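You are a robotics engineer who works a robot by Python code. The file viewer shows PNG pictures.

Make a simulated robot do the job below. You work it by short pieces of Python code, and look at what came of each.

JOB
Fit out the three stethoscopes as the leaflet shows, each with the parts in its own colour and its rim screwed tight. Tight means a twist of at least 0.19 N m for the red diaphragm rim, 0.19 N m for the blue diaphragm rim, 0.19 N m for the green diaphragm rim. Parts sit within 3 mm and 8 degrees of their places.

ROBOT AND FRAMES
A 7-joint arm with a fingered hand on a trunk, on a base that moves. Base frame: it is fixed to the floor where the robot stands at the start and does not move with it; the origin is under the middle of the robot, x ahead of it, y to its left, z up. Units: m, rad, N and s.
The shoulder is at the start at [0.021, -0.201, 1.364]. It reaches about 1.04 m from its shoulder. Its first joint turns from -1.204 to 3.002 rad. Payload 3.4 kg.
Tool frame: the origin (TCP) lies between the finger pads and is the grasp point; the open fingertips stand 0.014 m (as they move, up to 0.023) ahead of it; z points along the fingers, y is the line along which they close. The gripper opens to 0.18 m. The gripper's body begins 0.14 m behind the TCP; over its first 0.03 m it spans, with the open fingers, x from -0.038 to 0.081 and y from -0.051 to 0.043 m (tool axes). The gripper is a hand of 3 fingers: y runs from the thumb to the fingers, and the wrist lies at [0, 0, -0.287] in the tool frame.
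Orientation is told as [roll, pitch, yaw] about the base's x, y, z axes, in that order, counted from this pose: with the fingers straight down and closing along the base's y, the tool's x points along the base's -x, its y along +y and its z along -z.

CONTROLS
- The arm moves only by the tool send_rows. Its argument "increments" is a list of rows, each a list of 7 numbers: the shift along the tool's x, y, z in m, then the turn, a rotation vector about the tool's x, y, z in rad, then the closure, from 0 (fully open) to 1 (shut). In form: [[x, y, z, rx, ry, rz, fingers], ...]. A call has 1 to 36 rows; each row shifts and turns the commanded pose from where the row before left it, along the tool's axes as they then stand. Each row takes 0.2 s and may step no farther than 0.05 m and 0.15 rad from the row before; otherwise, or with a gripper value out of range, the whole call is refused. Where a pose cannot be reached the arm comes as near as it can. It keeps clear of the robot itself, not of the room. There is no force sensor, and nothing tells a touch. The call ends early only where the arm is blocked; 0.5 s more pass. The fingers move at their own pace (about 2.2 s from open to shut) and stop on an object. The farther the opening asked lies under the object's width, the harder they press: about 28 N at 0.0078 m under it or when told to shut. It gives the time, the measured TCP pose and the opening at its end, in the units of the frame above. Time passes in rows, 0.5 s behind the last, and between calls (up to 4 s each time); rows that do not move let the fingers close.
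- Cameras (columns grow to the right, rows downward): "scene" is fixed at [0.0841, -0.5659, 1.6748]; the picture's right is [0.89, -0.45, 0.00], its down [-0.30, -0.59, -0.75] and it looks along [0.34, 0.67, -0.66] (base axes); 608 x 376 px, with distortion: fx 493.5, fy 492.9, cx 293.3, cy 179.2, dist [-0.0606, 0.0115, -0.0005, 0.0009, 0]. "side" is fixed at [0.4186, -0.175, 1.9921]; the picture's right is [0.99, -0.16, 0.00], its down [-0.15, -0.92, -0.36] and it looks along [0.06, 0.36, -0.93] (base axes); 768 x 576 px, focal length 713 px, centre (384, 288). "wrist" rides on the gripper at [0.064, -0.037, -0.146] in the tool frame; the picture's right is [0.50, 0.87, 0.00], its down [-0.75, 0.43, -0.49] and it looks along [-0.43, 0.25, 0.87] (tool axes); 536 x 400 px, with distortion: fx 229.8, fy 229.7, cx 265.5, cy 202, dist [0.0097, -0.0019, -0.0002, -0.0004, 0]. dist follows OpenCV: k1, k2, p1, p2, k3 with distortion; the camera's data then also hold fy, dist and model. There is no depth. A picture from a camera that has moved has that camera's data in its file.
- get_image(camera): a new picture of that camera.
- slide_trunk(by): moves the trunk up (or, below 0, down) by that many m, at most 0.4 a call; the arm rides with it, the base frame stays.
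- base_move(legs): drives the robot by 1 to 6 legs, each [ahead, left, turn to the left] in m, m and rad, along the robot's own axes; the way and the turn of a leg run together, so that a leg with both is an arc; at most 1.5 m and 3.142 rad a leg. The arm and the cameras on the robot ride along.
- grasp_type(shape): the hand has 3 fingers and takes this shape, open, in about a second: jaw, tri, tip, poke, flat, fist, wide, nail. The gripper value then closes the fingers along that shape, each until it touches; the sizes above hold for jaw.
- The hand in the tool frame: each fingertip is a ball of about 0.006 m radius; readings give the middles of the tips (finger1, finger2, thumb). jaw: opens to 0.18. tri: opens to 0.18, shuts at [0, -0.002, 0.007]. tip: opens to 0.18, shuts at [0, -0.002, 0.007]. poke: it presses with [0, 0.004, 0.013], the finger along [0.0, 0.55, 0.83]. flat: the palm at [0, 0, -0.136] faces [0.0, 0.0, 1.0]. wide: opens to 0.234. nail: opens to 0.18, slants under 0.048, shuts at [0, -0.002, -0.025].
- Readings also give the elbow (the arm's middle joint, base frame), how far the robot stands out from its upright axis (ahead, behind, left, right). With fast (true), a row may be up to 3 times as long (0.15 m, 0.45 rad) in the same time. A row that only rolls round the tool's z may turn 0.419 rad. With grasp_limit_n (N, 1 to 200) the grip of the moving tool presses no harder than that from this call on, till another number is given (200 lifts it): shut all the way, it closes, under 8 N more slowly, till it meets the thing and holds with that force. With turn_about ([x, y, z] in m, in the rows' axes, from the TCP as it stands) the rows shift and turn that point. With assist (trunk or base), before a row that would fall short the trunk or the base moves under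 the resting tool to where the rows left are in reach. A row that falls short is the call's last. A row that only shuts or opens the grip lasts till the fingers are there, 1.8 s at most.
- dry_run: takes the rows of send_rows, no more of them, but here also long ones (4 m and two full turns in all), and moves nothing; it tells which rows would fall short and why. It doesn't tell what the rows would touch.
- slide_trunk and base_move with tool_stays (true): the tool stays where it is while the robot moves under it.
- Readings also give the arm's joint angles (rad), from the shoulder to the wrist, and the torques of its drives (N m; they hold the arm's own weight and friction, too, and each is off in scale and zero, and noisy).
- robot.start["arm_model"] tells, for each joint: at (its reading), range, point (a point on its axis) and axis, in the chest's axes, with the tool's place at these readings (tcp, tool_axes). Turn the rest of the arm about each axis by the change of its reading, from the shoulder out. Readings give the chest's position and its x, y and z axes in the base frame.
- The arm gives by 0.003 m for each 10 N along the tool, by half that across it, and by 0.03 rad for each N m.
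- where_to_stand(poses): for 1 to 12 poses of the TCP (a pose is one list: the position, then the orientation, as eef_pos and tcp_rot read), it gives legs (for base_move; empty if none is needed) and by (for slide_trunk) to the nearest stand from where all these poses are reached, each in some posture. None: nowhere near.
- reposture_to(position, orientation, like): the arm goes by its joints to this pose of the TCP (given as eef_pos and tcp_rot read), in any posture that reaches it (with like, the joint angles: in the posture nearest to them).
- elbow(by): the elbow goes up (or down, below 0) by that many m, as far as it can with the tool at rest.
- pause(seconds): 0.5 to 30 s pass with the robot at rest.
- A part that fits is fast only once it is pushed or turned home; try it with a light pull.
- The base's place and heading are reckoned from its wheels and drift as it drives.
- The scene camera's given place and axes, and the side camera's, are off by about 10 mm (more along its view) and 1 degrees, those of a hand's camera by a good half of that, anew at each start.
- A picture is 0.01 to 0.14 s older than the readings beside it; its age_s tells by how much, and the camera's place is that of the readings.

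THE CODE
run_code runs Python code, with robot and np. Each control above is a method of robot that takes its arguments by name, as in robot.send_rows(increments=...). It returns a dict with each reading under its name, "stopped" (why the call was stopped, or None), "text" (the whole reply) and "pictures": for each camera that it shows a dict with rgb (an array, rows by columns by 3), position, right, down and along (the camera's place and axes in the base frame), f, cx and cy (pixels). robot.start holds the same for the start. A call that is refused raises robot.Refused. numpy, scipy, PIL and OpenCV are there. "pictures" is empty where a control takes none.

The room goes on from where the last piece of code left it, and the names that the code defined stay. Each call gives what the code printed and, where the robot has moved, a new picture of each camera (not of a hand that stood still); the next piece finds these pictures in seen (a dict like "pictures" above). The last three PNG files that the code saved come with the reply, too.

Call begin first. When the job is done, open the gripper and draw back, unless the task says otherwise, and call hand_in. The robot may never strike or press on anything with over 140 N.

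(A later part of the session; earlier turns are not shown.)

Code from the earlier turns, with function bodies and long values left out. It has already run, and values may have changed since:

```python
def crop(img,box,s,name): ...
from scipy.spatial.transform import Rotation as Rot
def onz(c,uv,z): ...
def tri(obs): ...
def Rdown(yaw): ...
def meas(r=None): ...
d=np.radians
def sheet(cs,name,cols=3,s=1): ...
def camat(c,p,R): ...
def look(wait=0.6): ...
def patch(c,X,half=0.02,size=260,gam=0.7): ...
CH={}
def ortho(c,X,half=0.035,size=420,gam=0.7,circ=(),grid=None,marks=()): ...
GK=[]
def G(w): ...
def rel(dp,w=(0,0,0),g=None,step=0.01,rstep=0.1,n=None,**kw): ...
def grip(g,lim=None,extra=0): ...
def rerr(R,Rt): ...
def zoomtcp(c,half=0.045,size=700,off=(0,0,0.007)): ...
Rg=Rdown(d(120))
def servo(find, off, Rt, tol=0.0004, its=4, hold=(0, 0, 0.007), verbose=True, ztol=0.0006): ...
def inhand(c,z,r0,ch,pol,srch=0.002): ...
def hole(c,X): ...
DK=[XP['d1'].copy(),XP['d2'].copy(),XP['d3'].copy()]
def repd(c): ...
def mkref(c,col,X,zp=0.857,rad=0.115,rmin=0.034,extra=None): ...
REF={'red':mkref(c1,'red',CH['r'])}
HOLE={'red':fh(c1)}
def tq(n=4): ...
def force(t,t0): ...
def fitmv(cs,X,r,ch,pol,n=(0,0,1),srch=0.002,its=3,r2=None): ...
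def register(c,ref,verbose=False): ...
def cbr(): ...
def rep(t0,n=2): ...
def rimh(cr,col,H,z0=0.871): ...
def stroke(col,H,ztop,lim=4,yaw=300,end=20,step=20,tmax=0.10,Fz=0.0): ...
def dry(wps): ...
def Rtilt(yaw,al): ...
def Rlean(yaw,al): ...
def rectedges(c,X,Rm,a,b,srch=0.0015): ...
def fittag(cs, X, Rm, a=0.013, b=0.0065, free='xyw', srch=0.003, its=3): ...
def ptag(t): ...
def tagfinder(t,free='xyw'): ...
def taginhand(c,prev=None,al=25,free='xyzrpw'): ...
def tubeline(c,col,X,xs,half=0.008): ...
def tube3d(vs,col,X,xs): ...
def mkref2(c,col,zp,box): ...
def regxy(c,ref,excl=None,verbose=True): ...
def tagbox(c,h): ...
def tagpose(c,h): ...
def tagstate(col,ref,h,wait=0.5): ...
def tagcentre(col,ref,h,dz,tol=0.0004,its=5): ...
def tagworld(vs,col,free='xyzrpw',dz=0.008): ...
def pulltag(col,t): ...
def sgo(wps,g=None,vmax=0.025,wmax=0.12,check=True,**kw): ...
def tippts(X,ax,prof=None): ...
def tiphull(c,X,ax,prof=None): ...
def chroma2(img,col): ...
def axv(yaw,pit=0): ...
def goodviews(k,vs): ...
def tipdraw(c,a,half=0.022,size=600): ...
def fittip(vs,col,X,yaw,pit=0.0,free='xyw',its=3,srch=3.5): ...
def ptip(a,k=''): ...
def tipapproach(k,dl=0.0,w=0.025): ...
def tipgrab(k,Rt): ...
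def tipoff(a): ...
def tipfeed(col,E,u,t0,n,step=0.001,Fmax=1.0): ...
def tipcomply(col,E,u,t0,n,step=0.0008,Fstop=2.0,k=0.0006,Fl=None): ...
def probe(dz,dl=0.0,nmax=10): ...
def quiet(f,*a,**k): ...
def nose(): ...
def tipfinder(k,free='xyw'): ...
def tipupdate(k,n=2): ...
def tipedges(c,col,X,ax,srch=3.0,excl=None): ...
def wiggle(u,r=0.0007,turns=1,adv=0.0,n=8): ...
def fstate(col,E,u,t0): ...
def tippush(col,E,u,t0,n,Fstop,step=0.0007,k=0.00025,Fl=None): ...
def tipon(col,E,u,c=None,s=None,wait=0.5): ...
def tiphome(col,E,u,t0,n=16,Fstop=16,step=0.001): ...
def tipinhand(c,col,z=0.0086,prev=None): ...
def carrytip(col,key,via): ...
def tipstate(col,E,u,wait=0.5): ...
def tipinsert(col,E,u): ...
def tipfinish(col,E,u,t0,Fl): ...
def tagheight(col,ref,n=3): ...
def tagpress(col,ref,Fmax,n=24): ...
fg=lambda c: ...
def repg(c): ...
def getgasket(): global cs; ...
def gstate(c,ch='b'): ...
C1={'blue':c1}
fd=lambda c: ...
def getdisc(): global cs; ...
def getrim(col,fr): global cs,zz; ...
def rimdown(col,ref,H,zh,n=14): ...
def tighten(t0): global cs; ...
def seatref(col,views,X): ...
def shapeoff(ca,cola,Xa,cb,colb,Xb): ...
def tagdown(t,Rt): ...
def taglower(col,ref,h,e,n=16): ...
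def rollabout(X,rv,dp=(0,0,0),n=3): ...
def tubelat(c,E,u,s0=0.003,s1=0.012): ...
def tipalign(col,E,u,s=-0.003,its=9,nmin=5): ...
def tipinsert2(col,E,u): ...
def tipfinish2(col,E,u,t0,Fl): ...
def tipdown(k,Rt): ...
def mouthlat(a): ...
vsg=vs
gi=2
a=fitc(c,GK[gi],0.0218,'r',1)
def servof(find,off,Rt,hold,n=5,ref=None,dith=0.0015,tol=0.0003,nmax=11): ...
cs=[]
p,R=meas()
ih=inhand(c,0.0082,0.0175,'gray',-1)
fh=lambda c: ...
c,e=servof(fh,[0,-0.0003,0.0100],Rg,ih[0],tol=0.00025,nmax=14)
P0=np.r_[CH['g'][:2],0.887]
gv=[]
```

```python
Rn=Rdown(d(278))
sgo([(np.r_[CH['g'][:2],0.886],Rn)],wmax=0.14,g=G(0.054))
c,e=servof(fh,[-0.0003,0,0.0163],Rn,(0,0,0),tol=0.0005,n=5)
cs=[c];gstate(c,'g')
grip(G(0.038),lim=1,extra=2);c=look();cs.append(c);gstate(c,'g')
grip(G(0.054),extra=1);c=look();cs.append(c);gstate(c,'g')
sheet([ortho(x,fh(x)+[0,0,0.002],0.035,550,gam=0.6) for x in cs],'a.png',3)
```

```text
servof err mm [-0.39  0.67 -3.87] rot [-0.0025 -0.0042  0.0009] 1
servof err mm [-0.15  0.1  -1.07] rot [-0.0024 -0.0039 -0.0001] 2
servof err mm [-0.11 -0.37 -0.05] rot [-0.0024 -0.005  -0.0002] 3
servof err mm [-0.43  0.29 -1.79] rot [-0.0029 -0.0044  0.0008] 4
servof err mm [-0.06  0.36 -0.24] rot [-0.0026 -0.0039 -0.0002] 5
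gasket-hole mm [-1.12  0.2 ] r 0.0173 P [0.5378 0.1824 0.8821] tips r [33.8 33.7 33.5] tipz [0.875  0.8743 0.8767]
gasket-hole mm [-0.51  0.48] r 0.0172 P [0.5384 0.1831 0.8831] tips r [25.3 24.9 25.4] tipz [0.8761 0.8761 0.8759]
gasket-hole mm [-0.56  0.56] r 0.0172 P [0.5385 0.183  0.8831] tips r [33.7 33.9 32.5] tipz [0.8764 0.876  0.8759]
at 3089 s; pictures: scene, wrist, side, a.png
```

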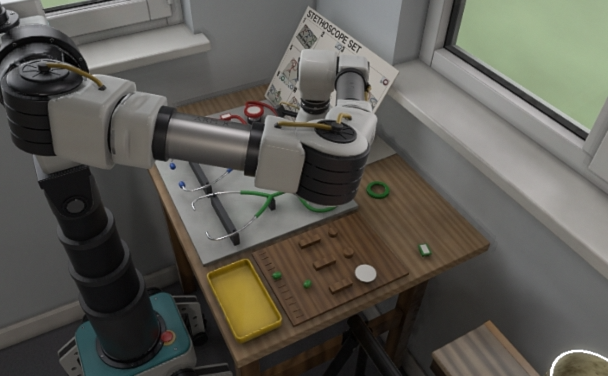

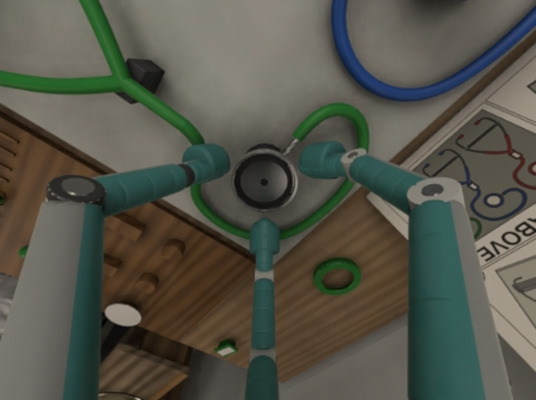

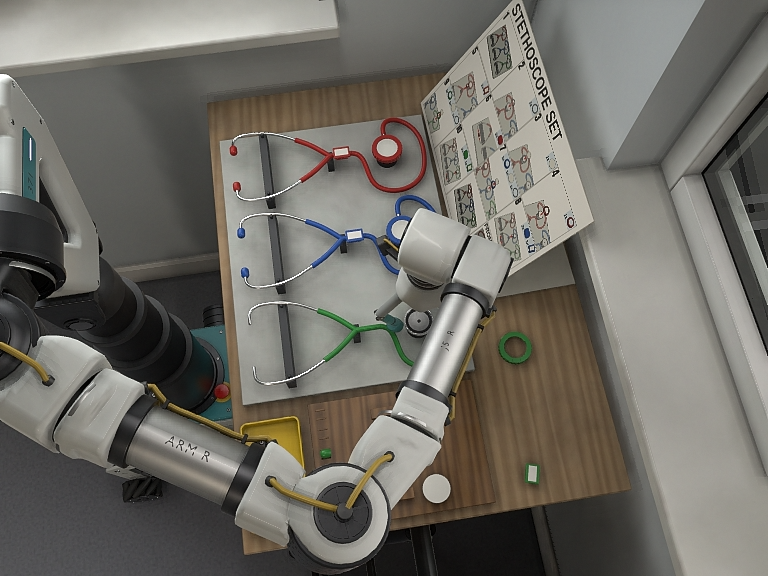

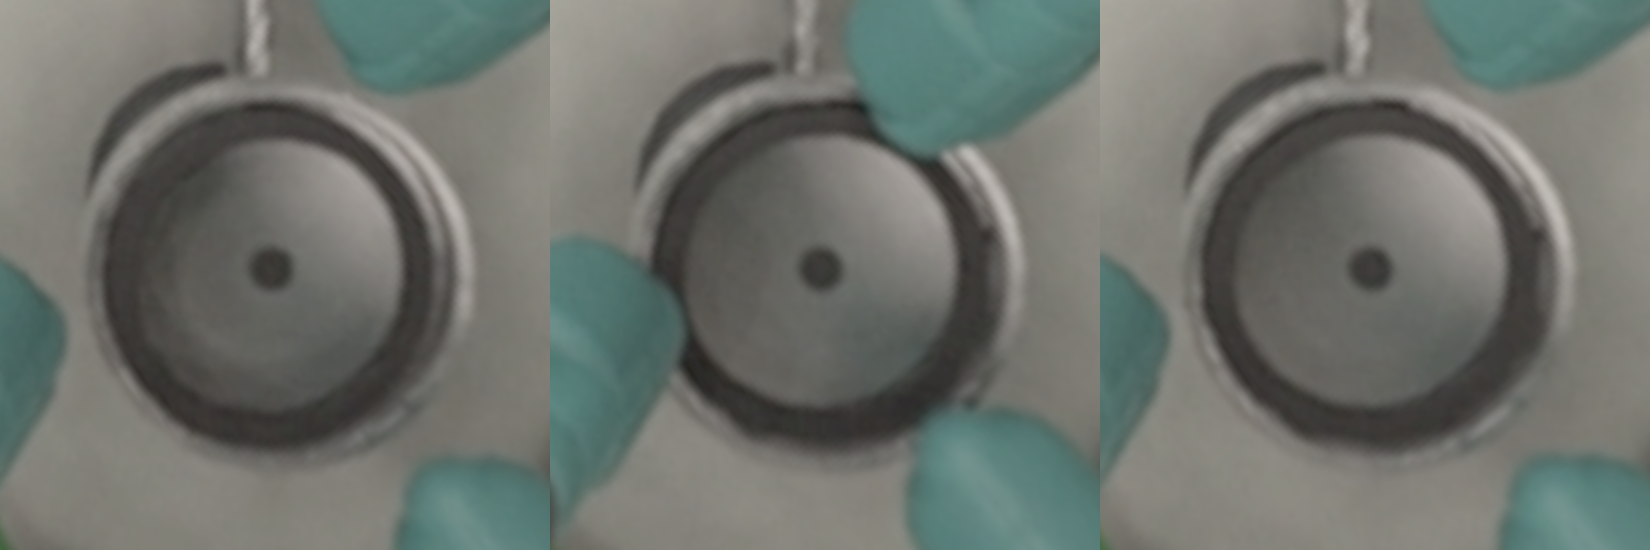

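```python
rel([0,0,0.004],step=0.002)
gv=[]
for yw in(285,210,120,30):
    sgo([(P0,Rdown(d(yw)))],wmax=0.14,g=G(0.07));gv.append(look())
print(fitmv(gv,CH['g']+[0,0.0,0.002],0.0175,'gray',-1))
print('hole',tri([(x,hole(x,CH['g'])) for x in gv]))
for x in gv: gstate(x,'g')
sheet([ortho(x,fh(x)+[0,0,0.002],0.03,440,gam=0.6) for x in gv],'a.png',4)
sgo([(np.r_[CH['g'][:2],0.885],Rg)],wmax=0.14,g=G(0.06))
c,e=servof(fh,[0,0,0.0185],Rg,(0,0,0),tol=0.001,n=5)
c1=c;C1['green']=c1;REF['green']=mkref(c1,'green',CH['g']);HOLE['green']=fh(c1);print(HOLE,len(REF['green']['P']),c1['P'])
for x in (gv[2],vsg[0],vsg[4]): print(fh(register(x,REF['green'],True)))
```

```text
(array([0.5386, 0.1821, 0.866 ]), array([ 0.0217, -0.0042,  0.9998]), np.float64(0.0003040521596629261), 480)
hole (array([0.5387, 0.182 , 0.8651]), [0.38230251189464615, 0.7463536642301805, 0.8289243172283887, 0.8208874502671475])
gasket-hole mm [-0.5   0.67] r 0.0173 P [0.5384 0.1816 0.8879] tips r [42.5 40.7 41.3] tipz [0.8811 0.881  0.8813]
gasket-hole mm [-0.12  0.65] r 0.0172 P [0.5397 0.183  0.8856] tips r [42.5 40.7 41.3] tipz [0.8788 0.8788 0.8789]
gasket-hole mm [0.05 0.01] r 0.0173 P [0.5378 0.1796 0.8875] tips r [42.5 40.7 41.3] tipz [0.8803 0.8806 0.8811]
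gasket-hole mm [-0.64 -0.41] r 0.0172 P [0.5392 0.1825 0.8859] tips r [42.5 40.7 41.3] tipz [0.8791 0.8789 0.8794]
servof err mm [-0.97  0.15 -1.54] rot [0.0052 0.0064 0.0008] 1
servof err mm [ 0.66 -0.37 -1.53] rot [0.005  0.0063 0.0017] 2
servof err mm [ 0.04 -0.61 -0.18] rot [0.0054 0.0067 0.0017] 3
servof err mm [-0.18  0.07 -1.49] rot [0.0036 0.0048 0.0002] 4
servof err mm [-0.17 -0.1   0.26] rot [0.0051 0.0068 0.002 ] 5
{'red': array([0.5418, 0.5173, 0.8656]), 'blue': array([0.5399, 0.3492, 0.8656]), 'green': array([0.5383, 0.1814, 0.8656])} 4184 [0.5385 0.1815 0.8838]
 reg [ 0.04  0.07  0.44  2.43  0.01 -0.  ] 4026 0.26
[0.5384 0.1815 0.8656]
 reg [ 0.69  0.45  0.13 -0.39  0.01 -0.  ] 4115 0.19
[0.5383 0.1814 0.8656]
 reg [ 1.02 -0.84 -0.37 -3.76  0.02 -0.  ] 4063 0.21
[0.5383 0.1813 0.8656]
at 3113 s; pictures: scene, wrist, side, a.png
```

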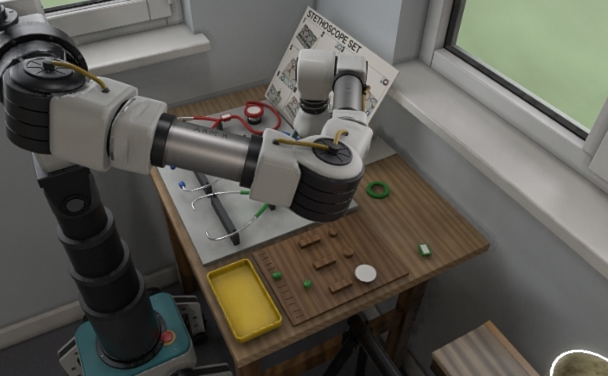

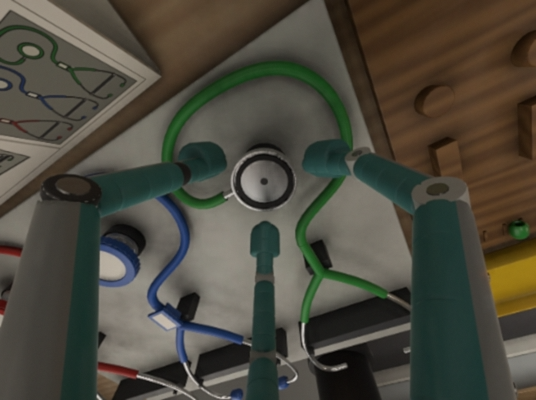

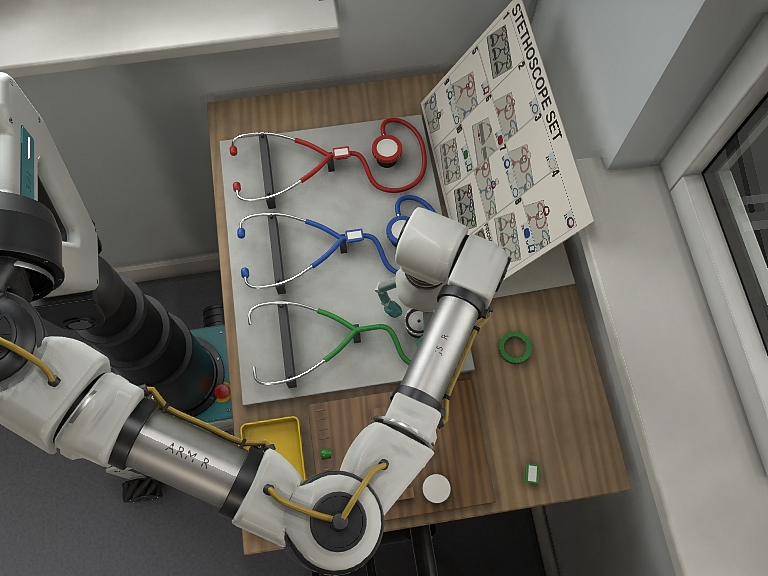

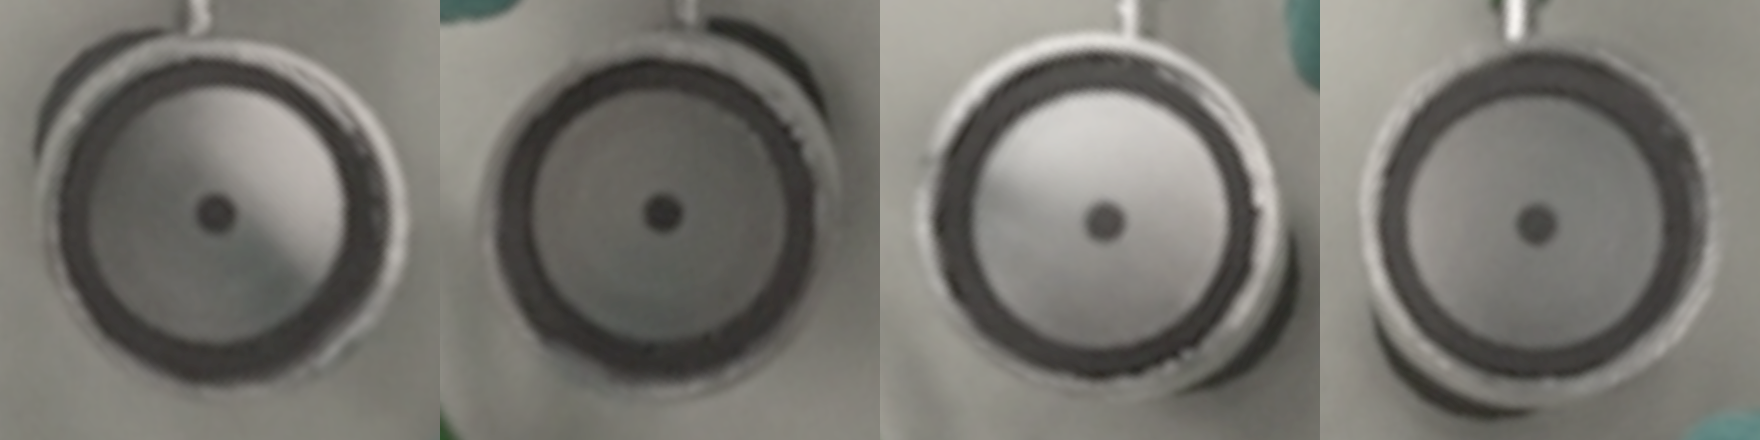

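```python
di=2;Rd=Rdown(d(90))
sgo([(np.r_[CH['g'][:2],0.92],Rg),(np.r_[DK[di][:2],0.92],Rd),(DK[di]+[0,0,0.022],Rd)],g=G(0.053),vmax=0.04)
c,X,e=servo(fd,[0,0,0.010],Rd,its=2)
rel([e[0],e[1],e[2]-0.007],step=0.004)
c,e=servof(fd,[0,0,0.0011],Rd,(0,0,0.007),tol=0.0006)
cs=[];repd(c)
assert abs(e[2])<0.0005 and np.linalg.norm(e[:2])<0.001
r=grip(1.0,lim=1,extra=2);repd(look())
rel([0,0,0.003],step=0.0015)
for w in(0.5,3): repd(look(w))
sheet([zoomtcp(c,size=400) for c in cs],'a.png',4)
```

```text
servo [ 0.5172 -0.0861  0.8406] err mm [-2.04  1.68 -6.02] rot [-0.0007  0.0043  0.003 ]
servo [ 0.5177 -0.0851  0.8406] err mm [-0.84  0.34 -0.16] rot [ 0.0059 -0.0015  0.0046]
servof err mm [ 0.43  0.66 -1.84] rot [ 0.0068 -0.0019  0.0032] 1
servof err mm [ 0.4  -0.18 -1.37] rot [ 0.0065 -0.0015  0.0042] 2
servof err mm [-1.07 -0.08  0.37] rot [ 0.006  -0.0023  0.0048] 3
servof err mm [ 0.75 -0.29 -1.52] rot [ 0.0071 -0.0007  0.0044] 4
servof err mm [ 0.52  0.43 -0.12] rot [ 0.0058 -0.002   0.0036] 5
servof err mm [-1.33 -0.88  0.22] rot [ 0.0059 -0.0025  0.0033] 6
servof err mm [-0.29  0.85  0.08] rot [ 0.0059 -0.0013  0.0033] 7
servof err mm [ 0.19 -0.19 -0.01] rot [ 0.0064 -0.0022  0.0046] 8
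[ 0.5175 -0.0865  0.8419] tool [ 0.0008 -0.0005  0.0069] [ 0.0316 -0.0093 -0.9995] 1e-05 0.0539 [ 0.517  -0.0856  0.8487] (array([ 0.0002, -0.0002,  0.0081]), np.float64(0.02204), np.float64(0.0001), 120)
[ 0.5177 -0.0871  0.8423] tool [0.0014 0.0006 0.0066] [ 0.0227 -0.0055 -0.9997] 1e-05 0.0403 [ 0.5183 -0.0856  0.8489] (array([0.0007, 0.0009, 0.0081]), np.float64(0.02204), np.float64(0.0001), 92)
[ 0.5171 -0.0877  0.8437] tool [0.0014 0.0007 0.0071] [ 0.0351 -0.002  -0.9994] 1e-05 0.0402 [ 0.5179 -0.0863  0.8508] (array([0.0009, 0.0009, 0.0081]), np.float64(0.02201), np.float64(0.0001), 92)
[ 0.5172 -0.0875  0.8435] tool [0.0013 0.0006 0.0072] [ 0.0659  0.0025 -0.9978] 1e-05 0.0399 [ 0.5179 -0.0862  0.8507] (array([0.0007, 0.0006, 0.0081]), np.float64(0.02211), np.float64(0.00018), 90)
at 3135 s; pictures: scene, wrist, side, a.png
```

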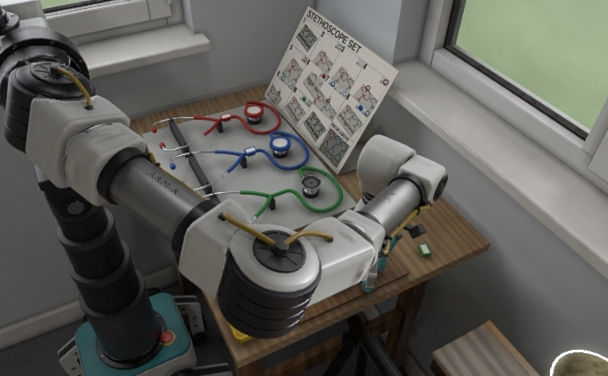

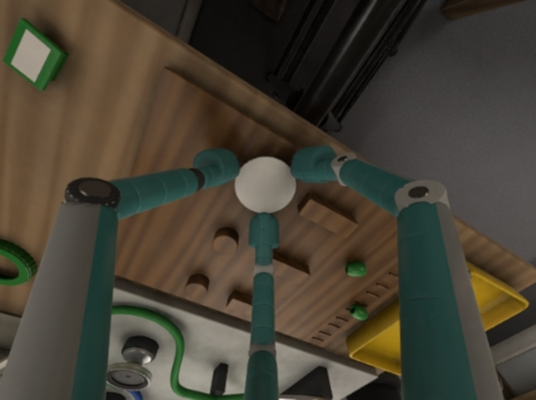

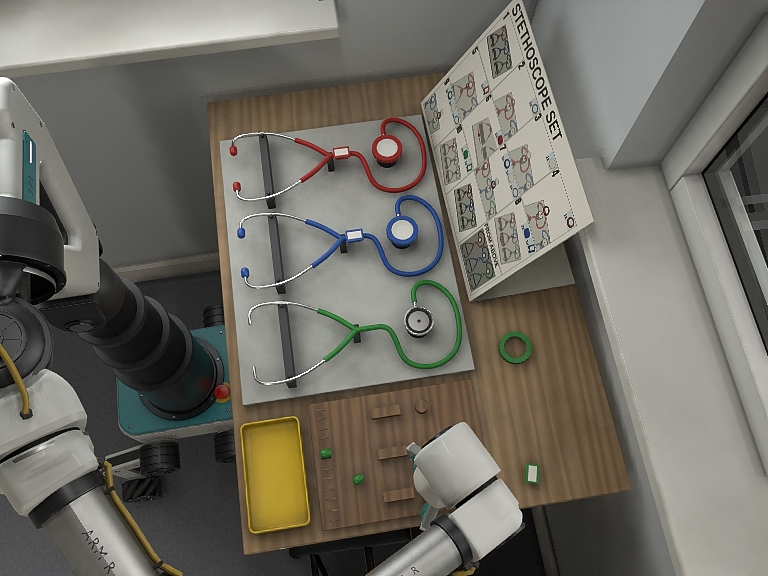

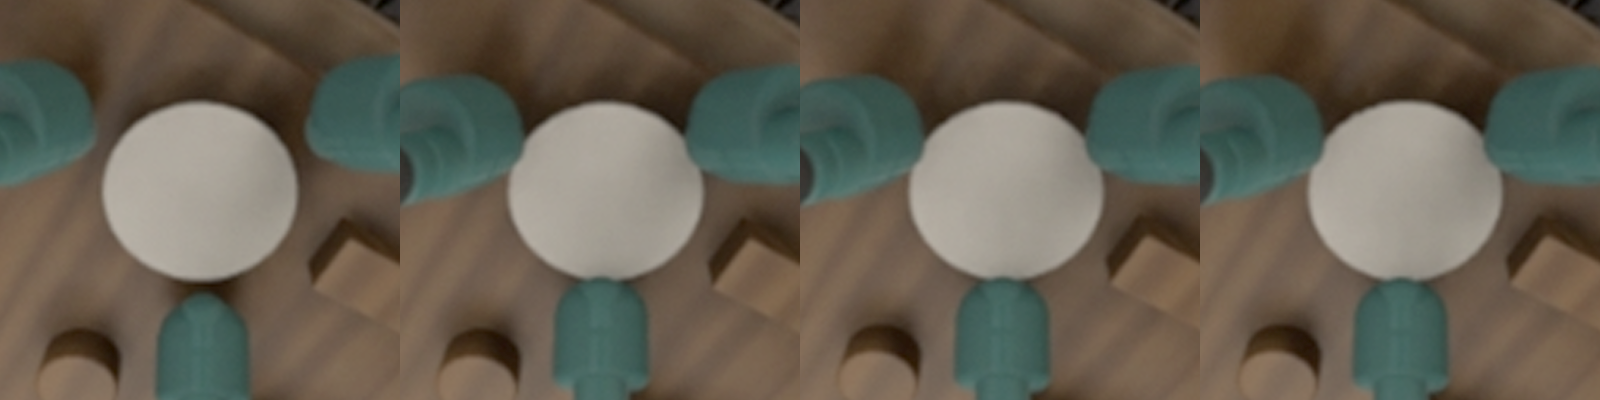

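```python
rel([0,0,-0.0028],step=0.001)
repd(look())
grip(G(0.053));c=look();cs=[];repd(c)
DK[di][:2]=fd(c)[:2]
rel([0,0,0.001],rerr(c['R'],Rd))
c,e=servof(fd,[0,0,0.0006],Rd,(0,0,0.007),tol=0.0007,n=7)
repd(c)
assert abs(e[2])<0.0005 and np.linalg.norm(e[:2])<0.0013
r=grip(1.0,lim=1,extra=2);repd(look())
rel([0,0,0.003],step=0.0015)
for w in(0.5,3,3): repd(look(w))
sheet([zoomtcp(c,size=290) for c in cs],'a.png',6)
```

```text
[ 0.5165 -0.0858  0.842 ] tool [0.0012 0.0005 0.0066] [ 0.0382 -0.0008 -0.9993] 1e-05 0.0401 [ 0.517  -0.0845  0.8486] (array([0.0005, 0.0008, 0.0081]), np.float64(0.0221), np.float64(0.0001), 90)
[ 0.5165 -0.0857  0.8417] tool [0.0011 0.0005 0.0068] [ 0.0276 -0.0078 -0.9996] 2e-05 0.0527 [ 0.517  -0.0846  0.8485] (array([0.0004, 0.0008, 0.0081]), np.float64(0.02203), np.float64(9e-05), 120)
servof err mm [-1.69 -0.11 -2.17] rot [-0.002   0.0012 -0.0017] 1
servof err mm [-0.08  0.04 -1.19] rot [-0.0011  0.0011 -0.0017] 2
servof err mm [ 0.24  0.61 -0.37] rot [-0.0016  0.0014 -0.0011] 3
servof err mm [-0.13 -0.14 -1.66] rot [-0.002   0.0006 -0.0014] 4
servof err mm [-0.1  -0.27 -0.08] rot [-0.0021  0.0008 -0.0015] 5
servof err mm [-0.15  0.3  -1.47] rot [-0.0022  0.0012 -0.0013] 6
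servof err mm [ 0.17 -0.55  0.06] rot [-0.0018 -0.0005 -0.002 ] 7
[ 0.5167 -0.0861  0.8424] tool [ 0.0014 -0.0006  0.0057] [ 0.0207 -0.0092 -0.9997] 2e-05 0.0527 [ 0.5161 -0.0847  0.8482] (array([ 0.0003, -0.    ,  0.0081]), np.float64(0.02217), np.float64(9e-05), 120)
[ 0.5177 -0.0877  0.8457] tool [ 0.0028 -0.0015  0.0022] [ 0.0881  0.1961 -0.9766] 0.00012 0.0271 [ 0.5162 -0.0849  0.8479] None
[ 0.5153 -0.0852  0.8385] tool [0.0002 0.0002 0.012 ] [ 0.222  -0.1352 -0.9656] 0.00014 0.0255 [ 0.5154 -0.0851  0.8505] None
Traceback (most recent call last):
  File "code252", line 11, in <module>
    for w in(0.5,3,3): repd(look(w))
                       ~~~~^^^^^^^^^
  File "code46", line 11, in repd
    X,n,res=disc3d(c);print(X,'tool',intool(c,X),c['R'].T@n,round(res,5),c['w'],c['P'],inhand(c,0.0081,0.0217,'b',-1));cs.append(c)
            ~~~~~~^^^
  File "code46", line 7, in disc3d
    X=c['P']+c['R']@np.array([0,0,z]);a=fitc(c,X,0.0217,'b',-1,0.003);X=a[0];n=np.array([0,0,1.])
                                                                        ~^^^
TypeError: 'NoneType' object is not subscriptable
at 3157 s; pictures: scene, wrist, side
```

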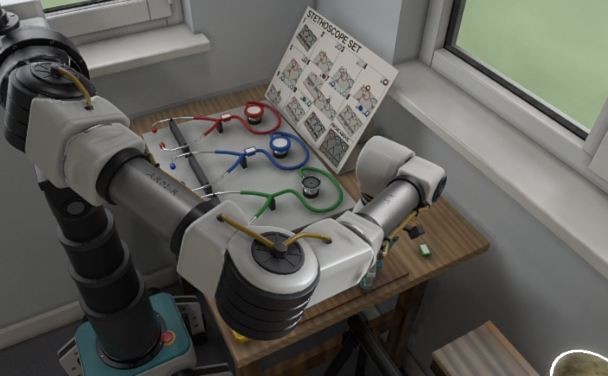

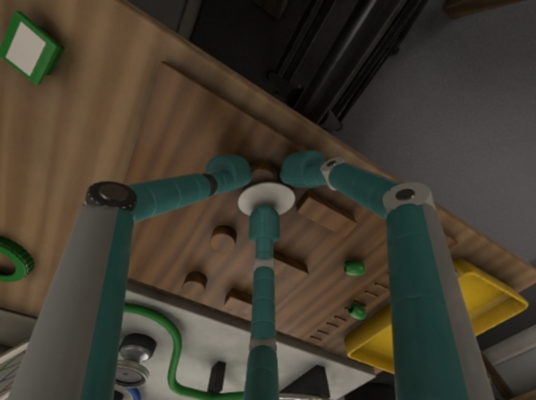

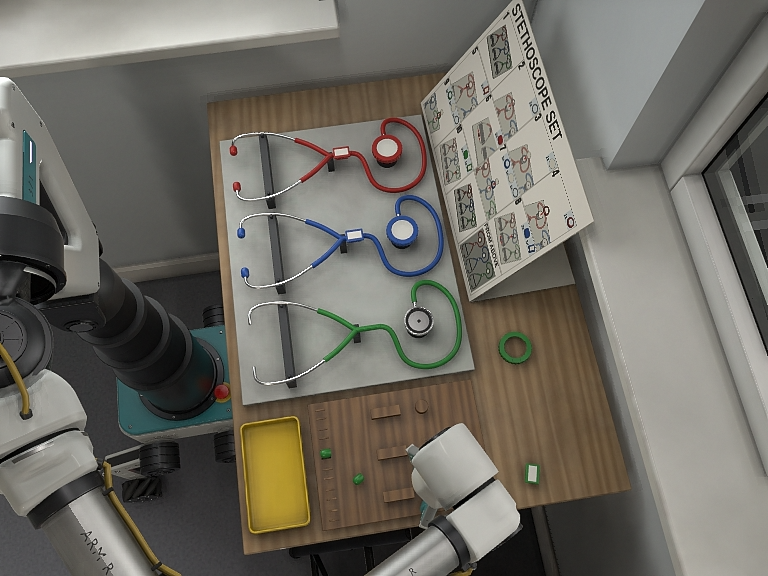

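```python
c=look(1.0);print(c['P'],c['tips'],c['w'])
sc_=robot.get_image(camera='scene')['pictures']['scene']
sheet([zoomtcp(x,0.05,440) for x in cs[-3:]]+[zoomtcp(c,0.05,440)],'a.png',4)
crop(sc_['rgb'],(330,240,410,310),10,'b.png')
```

```text
[ 0.5154 -0.0851  0.8505] [[ 0.0173  0.0102  0.0069]
 [-0.018   0.0105  0.0063]
 [-0.0003 -0.0168  0.0068]] 0.0255
at 3161 s; pictures: scene, wrist, side, a.png, b.png
```

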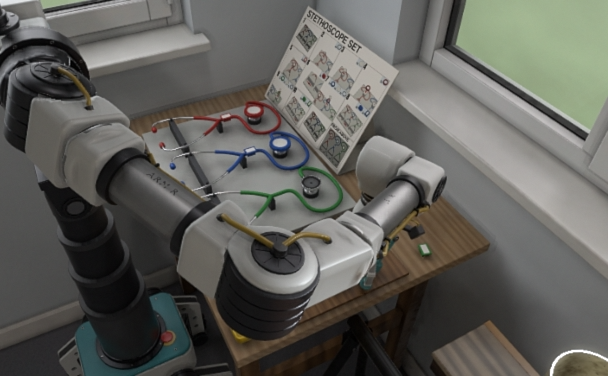

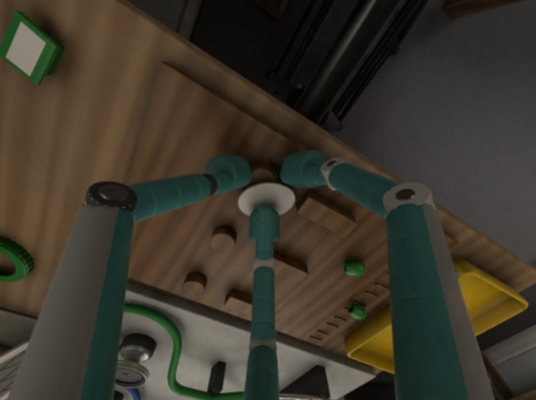

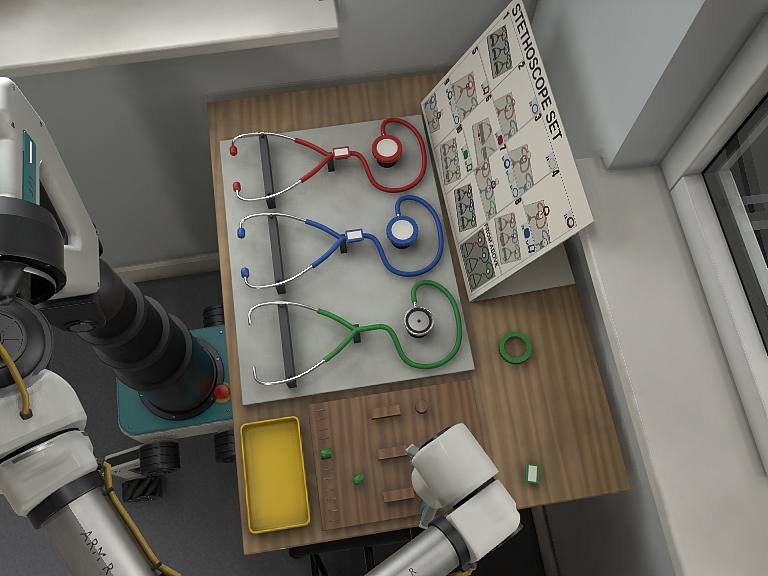

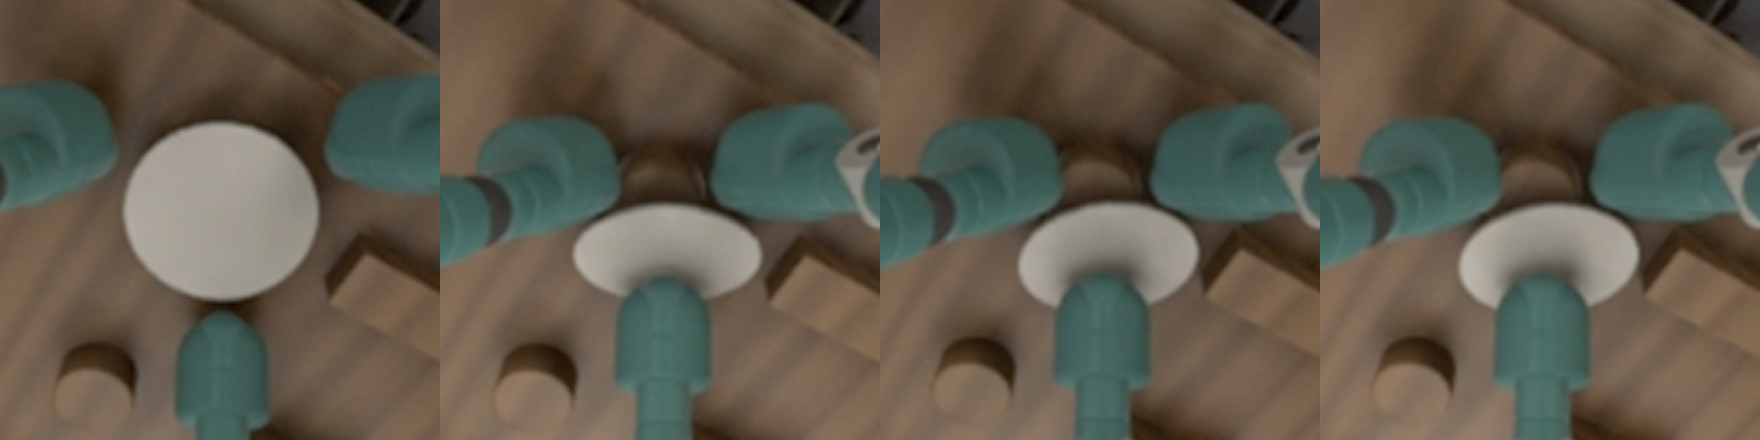

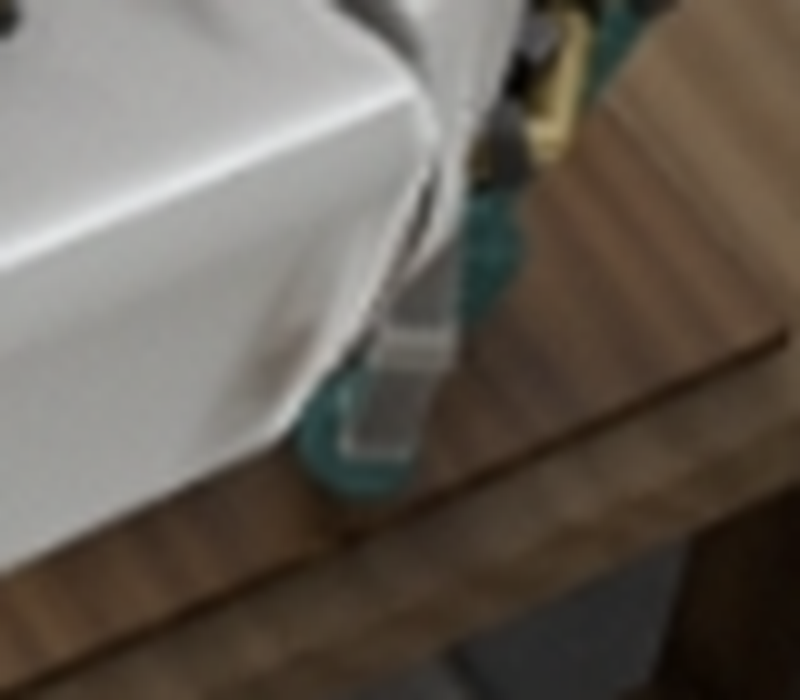

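```python
grip(G(0.058),extra=1);c0=look()
rel([0,0,0.014],step=0.003)
P0=np.array([0.513,-0.078,0.872]);lv=[]
for yw in(90,180,260,180):
    sgo([(P0,Rdown(d(yw)))],wmax=0.14,g=G(0.07));lv.append(look())
sheet([zoomtcp(c0,0.05,440)]+[ortho(x,[0.514,-0.079,0.838],0.045,440,grid=0.01) for x in lv[:3]],'a.png',4)
```

```text
at 3181 s; pictures: scene, wrist, side, a.png
```

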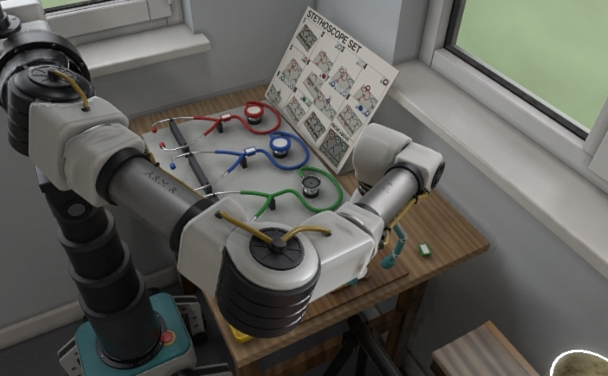

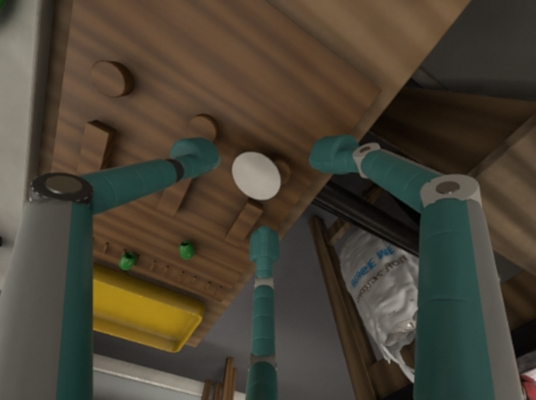

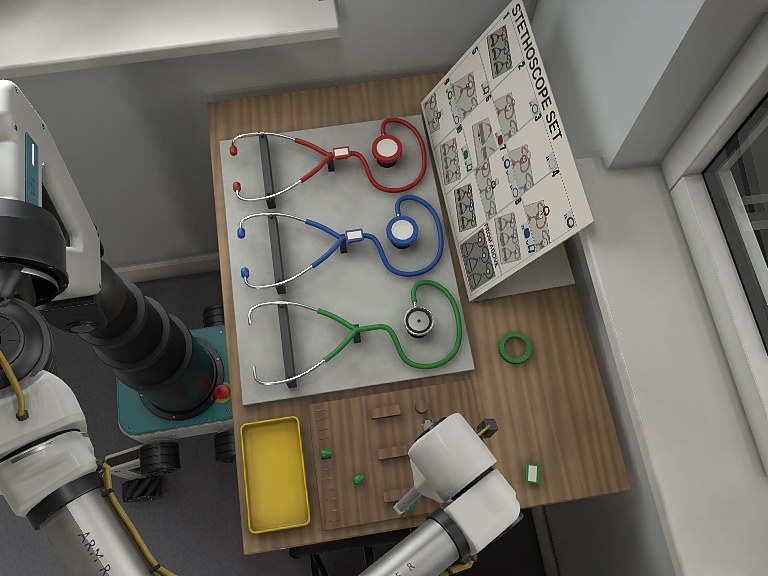

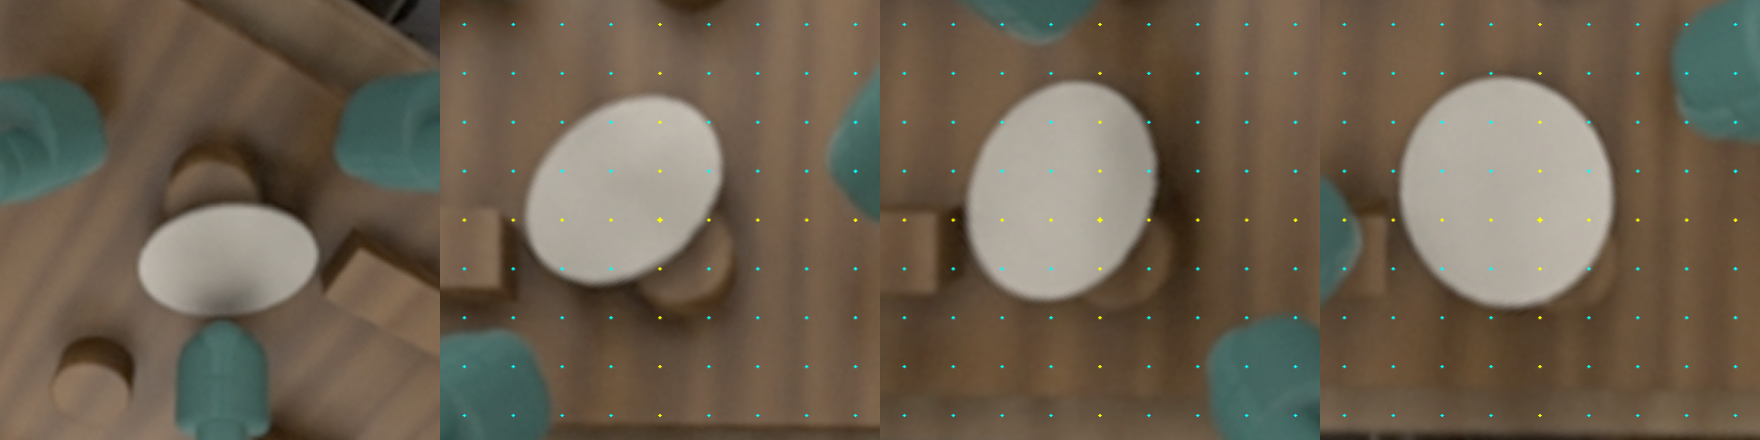

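```python
n0=np.array([-0.25,0.33,0.9])
for r_ in (0.0217,0.022):
    L_=fitmv(lv,[0.5065,-0.073,0.8375],r_,'b',-1,n=n0,srch=0.004,its=4);print(L_,np.degrees(np.arccos(L_[1][2])),np.degrees(np.arctan2(L_[1][1],L_[1][0])))
ims=[]
for x in (c0,lv[0],lv[1]):
    ims.append(ortho(x,[0.5181,-0.086,0.8396],0.025,550,circ=(0.010,),grid=0.005,gam=0.55))
sheet(ims,'a.png',3)
```

```text
(array([ 0.5063, -0.0724,  0.8387]), array([-0.2525,  0.2765,  0.9272]), np.float64(0.00019702427283893424), 480) 21.99075674137689 132.40841314772615
(array([ 0.5061, -0.0724,  0.8384]), array([-0.2715,  0.2784,  0.9213]), np.float64(0.00019844871971993507), 480) 22.884041400662596 134.27927204862513
at 3181 s; pictures: a.png
```

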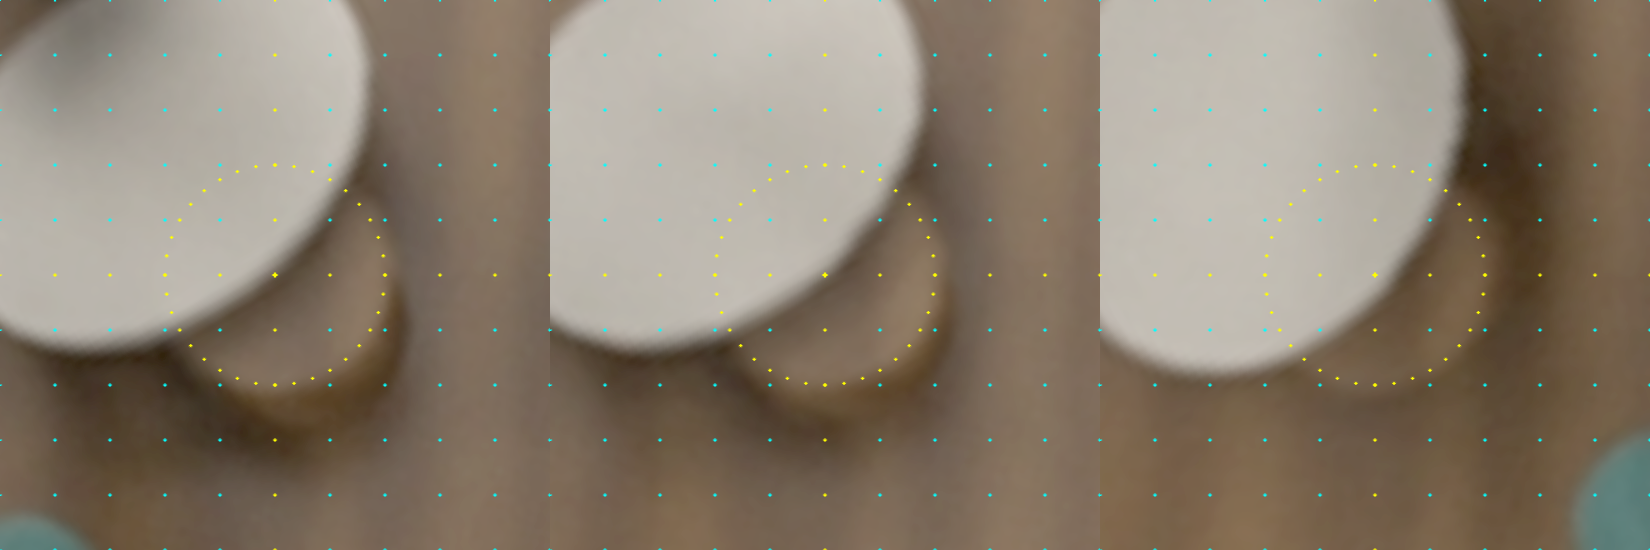

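```python
POST=np.array([0.5185,-0.0862,0.8396]);dd_=axv(d(132.5))
Rq=Rot.from_rotvec(np.cross([0,0,1.],-dd_)*d(8)).as_matrix()@Rdown(d(282.5))
print(Rq[:,2])
def cap2(c):
    t=c['tips'][1];return c['P']+c['R']@(t+np.array([-0.866,0.5,0])*0.0091+np.array([0,0,-0.0023]))-np.array([0,0,0.0105])
c=look(0.5);Cc=c['tips'][1]+np.array([-0.866,0.5,0])*0.0091+np.array([0,0,-0.0023])
Tq=POST+dd_*0.003;Pq=np.r_[Tq[:2],0.853]+[0,0,0.0105]-Rq@Cc;print(Pq)
print(dry([(np.r_[P0[:2],0.885],Rdown(d(230))),(Pq+[0,0,0.012],Rq),(Pq,Rq),(Pq-dd_*0.015-[0,0,0.012],Rq)]))
sgo([(np.r_[P0[:2],0.885],Rdown(d(230))),(Pq+[0,0,0.012],Rq),(Pq,Rq)],vmax=0.015)
c=look();print(cap2(c),Tq,c['q'])
a=fitmv([c],L_[0],0.0219,'b',-1,n=L_[1]);print(a)
sheet([patch(c,POST+dd_*0.008,0.04,700),ortho(c,POST+[0,0,0.005],0.04,700,grid=0.005,marks=[cap2(c)])],'a.png',2)
```

```text
[-0.094   0.1026 -0.9903]
[ 0.4838 -0.0483  0.8751]
every row is in reach
fingertips at the last pose, as now bent (base frame): [[0.505, -0.018, 0.859], [0.519, -0.088, 0.85], [0.452, -0.067, 0.859]]
[ 0.5169 -0.0853  0.8538] [ 0.5165 -0.084   0.8396] [ 1.225  1.21  -1.45   1.669 -1.593  1.403 -2.911]
(array([ 0.506 , -0.0719,  0.8388]), array([-0.1999,  0.2759,  0.9402]), np.float64(7.947761897098699e-06), 100)
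at 3189 s; pictures: scene, wrist, side, a.png
```

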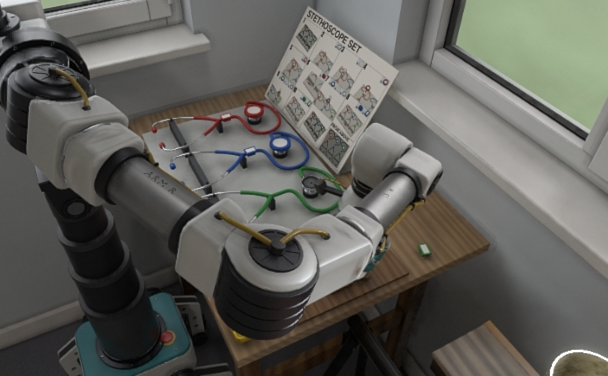

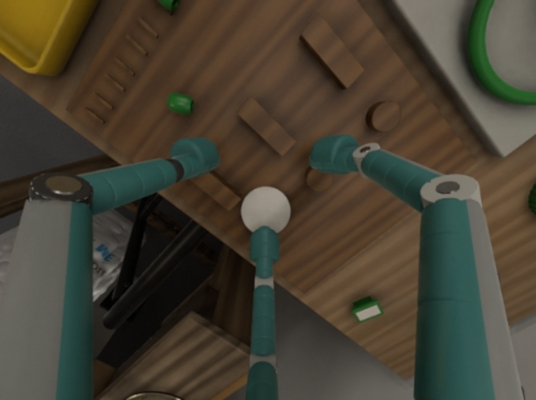

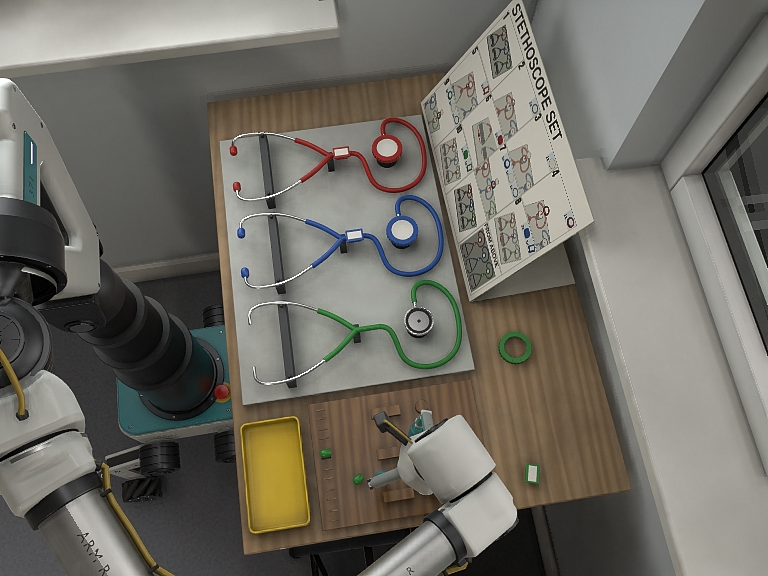

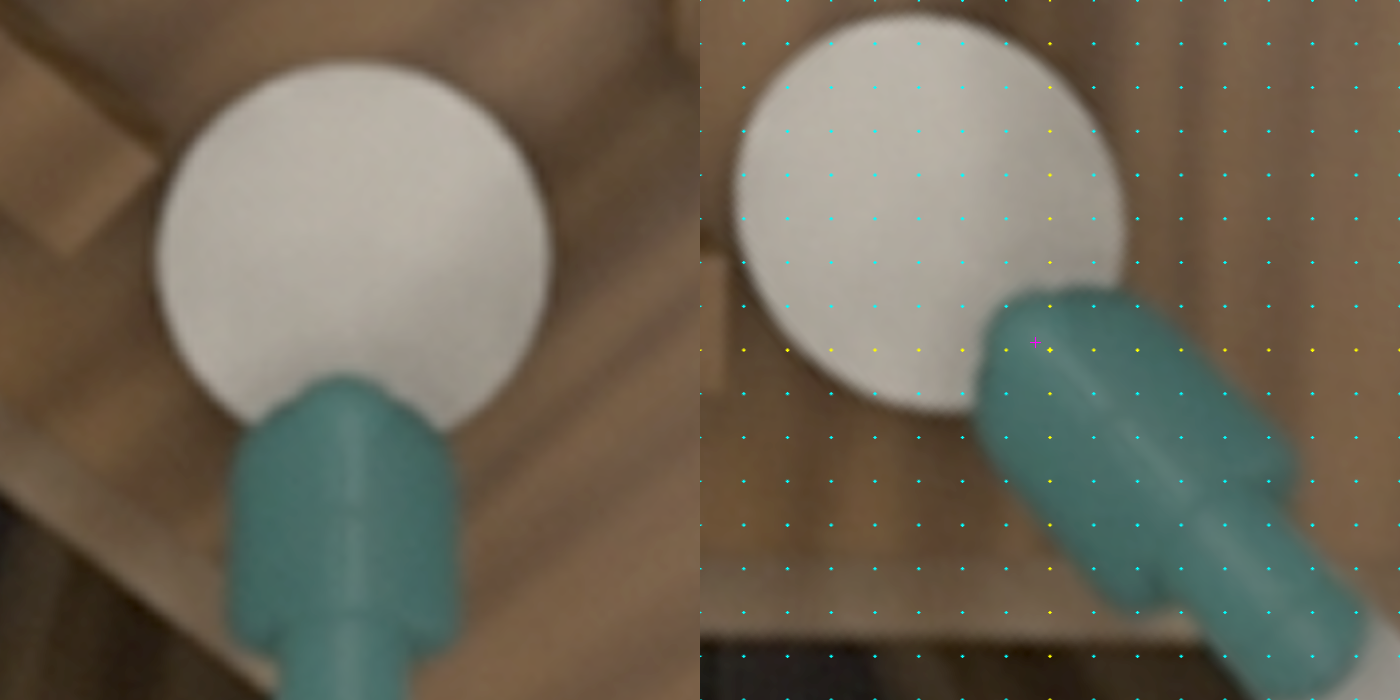

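```python
Tq=POST+dd_*0.004
rel(np.r_[(Tq-cap2(c))[:2],-0.004],step=0.002)
t0=tq(3);cs=[];Dn=[L_[0],L_[1]]
def dstate(c):
    a=fitmv([c],Dn[0],0.0219,'b',-1,n=Dn[1],srch=0.004);Dn[:]=a[0],a[1];cs.append(c)
    print('   cap along %.1f z %.4f | disc along %.1f lat %.1f z %.4f tilt %.1f'%((cap2(c)-POST)@dd_*1e3,cap2(c)[2],(a[0]-POST)@dd_*1e3,(a[0]-POST)@np.array([-dd_[1],dd_[0],0])*1e3,a[0][2],np.degrees(np.arccos(a[1][2]))))
for i in range(14):
    rel([0,0,-0.0009]);F=force(tq(2),t0);print('F',F.round(1),end='');dstate(look(0))
    if F[2]>1.0: break
sheet([patch(x,POST+dd_*0.008,0.04,440) for x in (cs[0],cs[len(cs)//2],cs[-2],cs[-1])],'a.png',4)
```

```text
F [-0.1 -0.1  0.2]   cap along 4.9 z 0.8476 | disc along 19.0 lat -1.1 z 0.8388 tilt 20.7
F [-0.   0.1  0.1]   cap along 4.5 z 0.8472 | disc along 19.1 lat -0.2 z 0.8387 tilt 21.2
F [-0.1 -0.2  0.3]   cap along 4.4 z 0.8466 | disc along 19.2 lat -1.0 z 0.8383 tilt 23.3
F [-0.  -0.1  0.1]   cap along 3.3 z 0.8444 | disc along 18.7 lat -0.6 z 0.8379 tilt 20.1
F [ 0.  -0.   0.1]   cap along 3.3 z 0.8444 | disc along 18.7 lat -0.6 z 0.8378 tilt 21.2
F [-0.   0.2  0.2]   cap along 3.4 z 0.8430 | disc along 18.6 lat 0.1 z 0.8380 tilt 21.8
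F [-0.1 -0.   0.1]   cap along 3.4 z 0.8431 | disc along 18.6 lat 0.1 z 0.8380 tilt 21.3
F [-0.  -0.   0.1]   cap along 3.1 z 0.8416 | disc along 18.8 lat -1.0 z 0.8382 tilt 20.0
F [-0.1 -0.1  0.1]   cap along 4.3 z 0.8415 | disc along 19.8 lat -1.3 z 0.8385 tilt 22.0
F [-0.  -0.   0.1]   cap along 3.5 z 0.8400 | disc along 19.0 lat -0.5 z 0.8381 tilt 22.5
F [-0.2  0.2  0.1]   cap along 2.3 z 0.8386 | disc along 19.0 lat -0.8 z 0.8386 tilt 20.5
F [-0.3  0.3  1.1]   cap along 2.1 z 0.8376 | disc along 18.3 lat -0.4 z 0.8383 tilt 23.0
at 3209 s; pictures: scene, wrist, side, a.png
```

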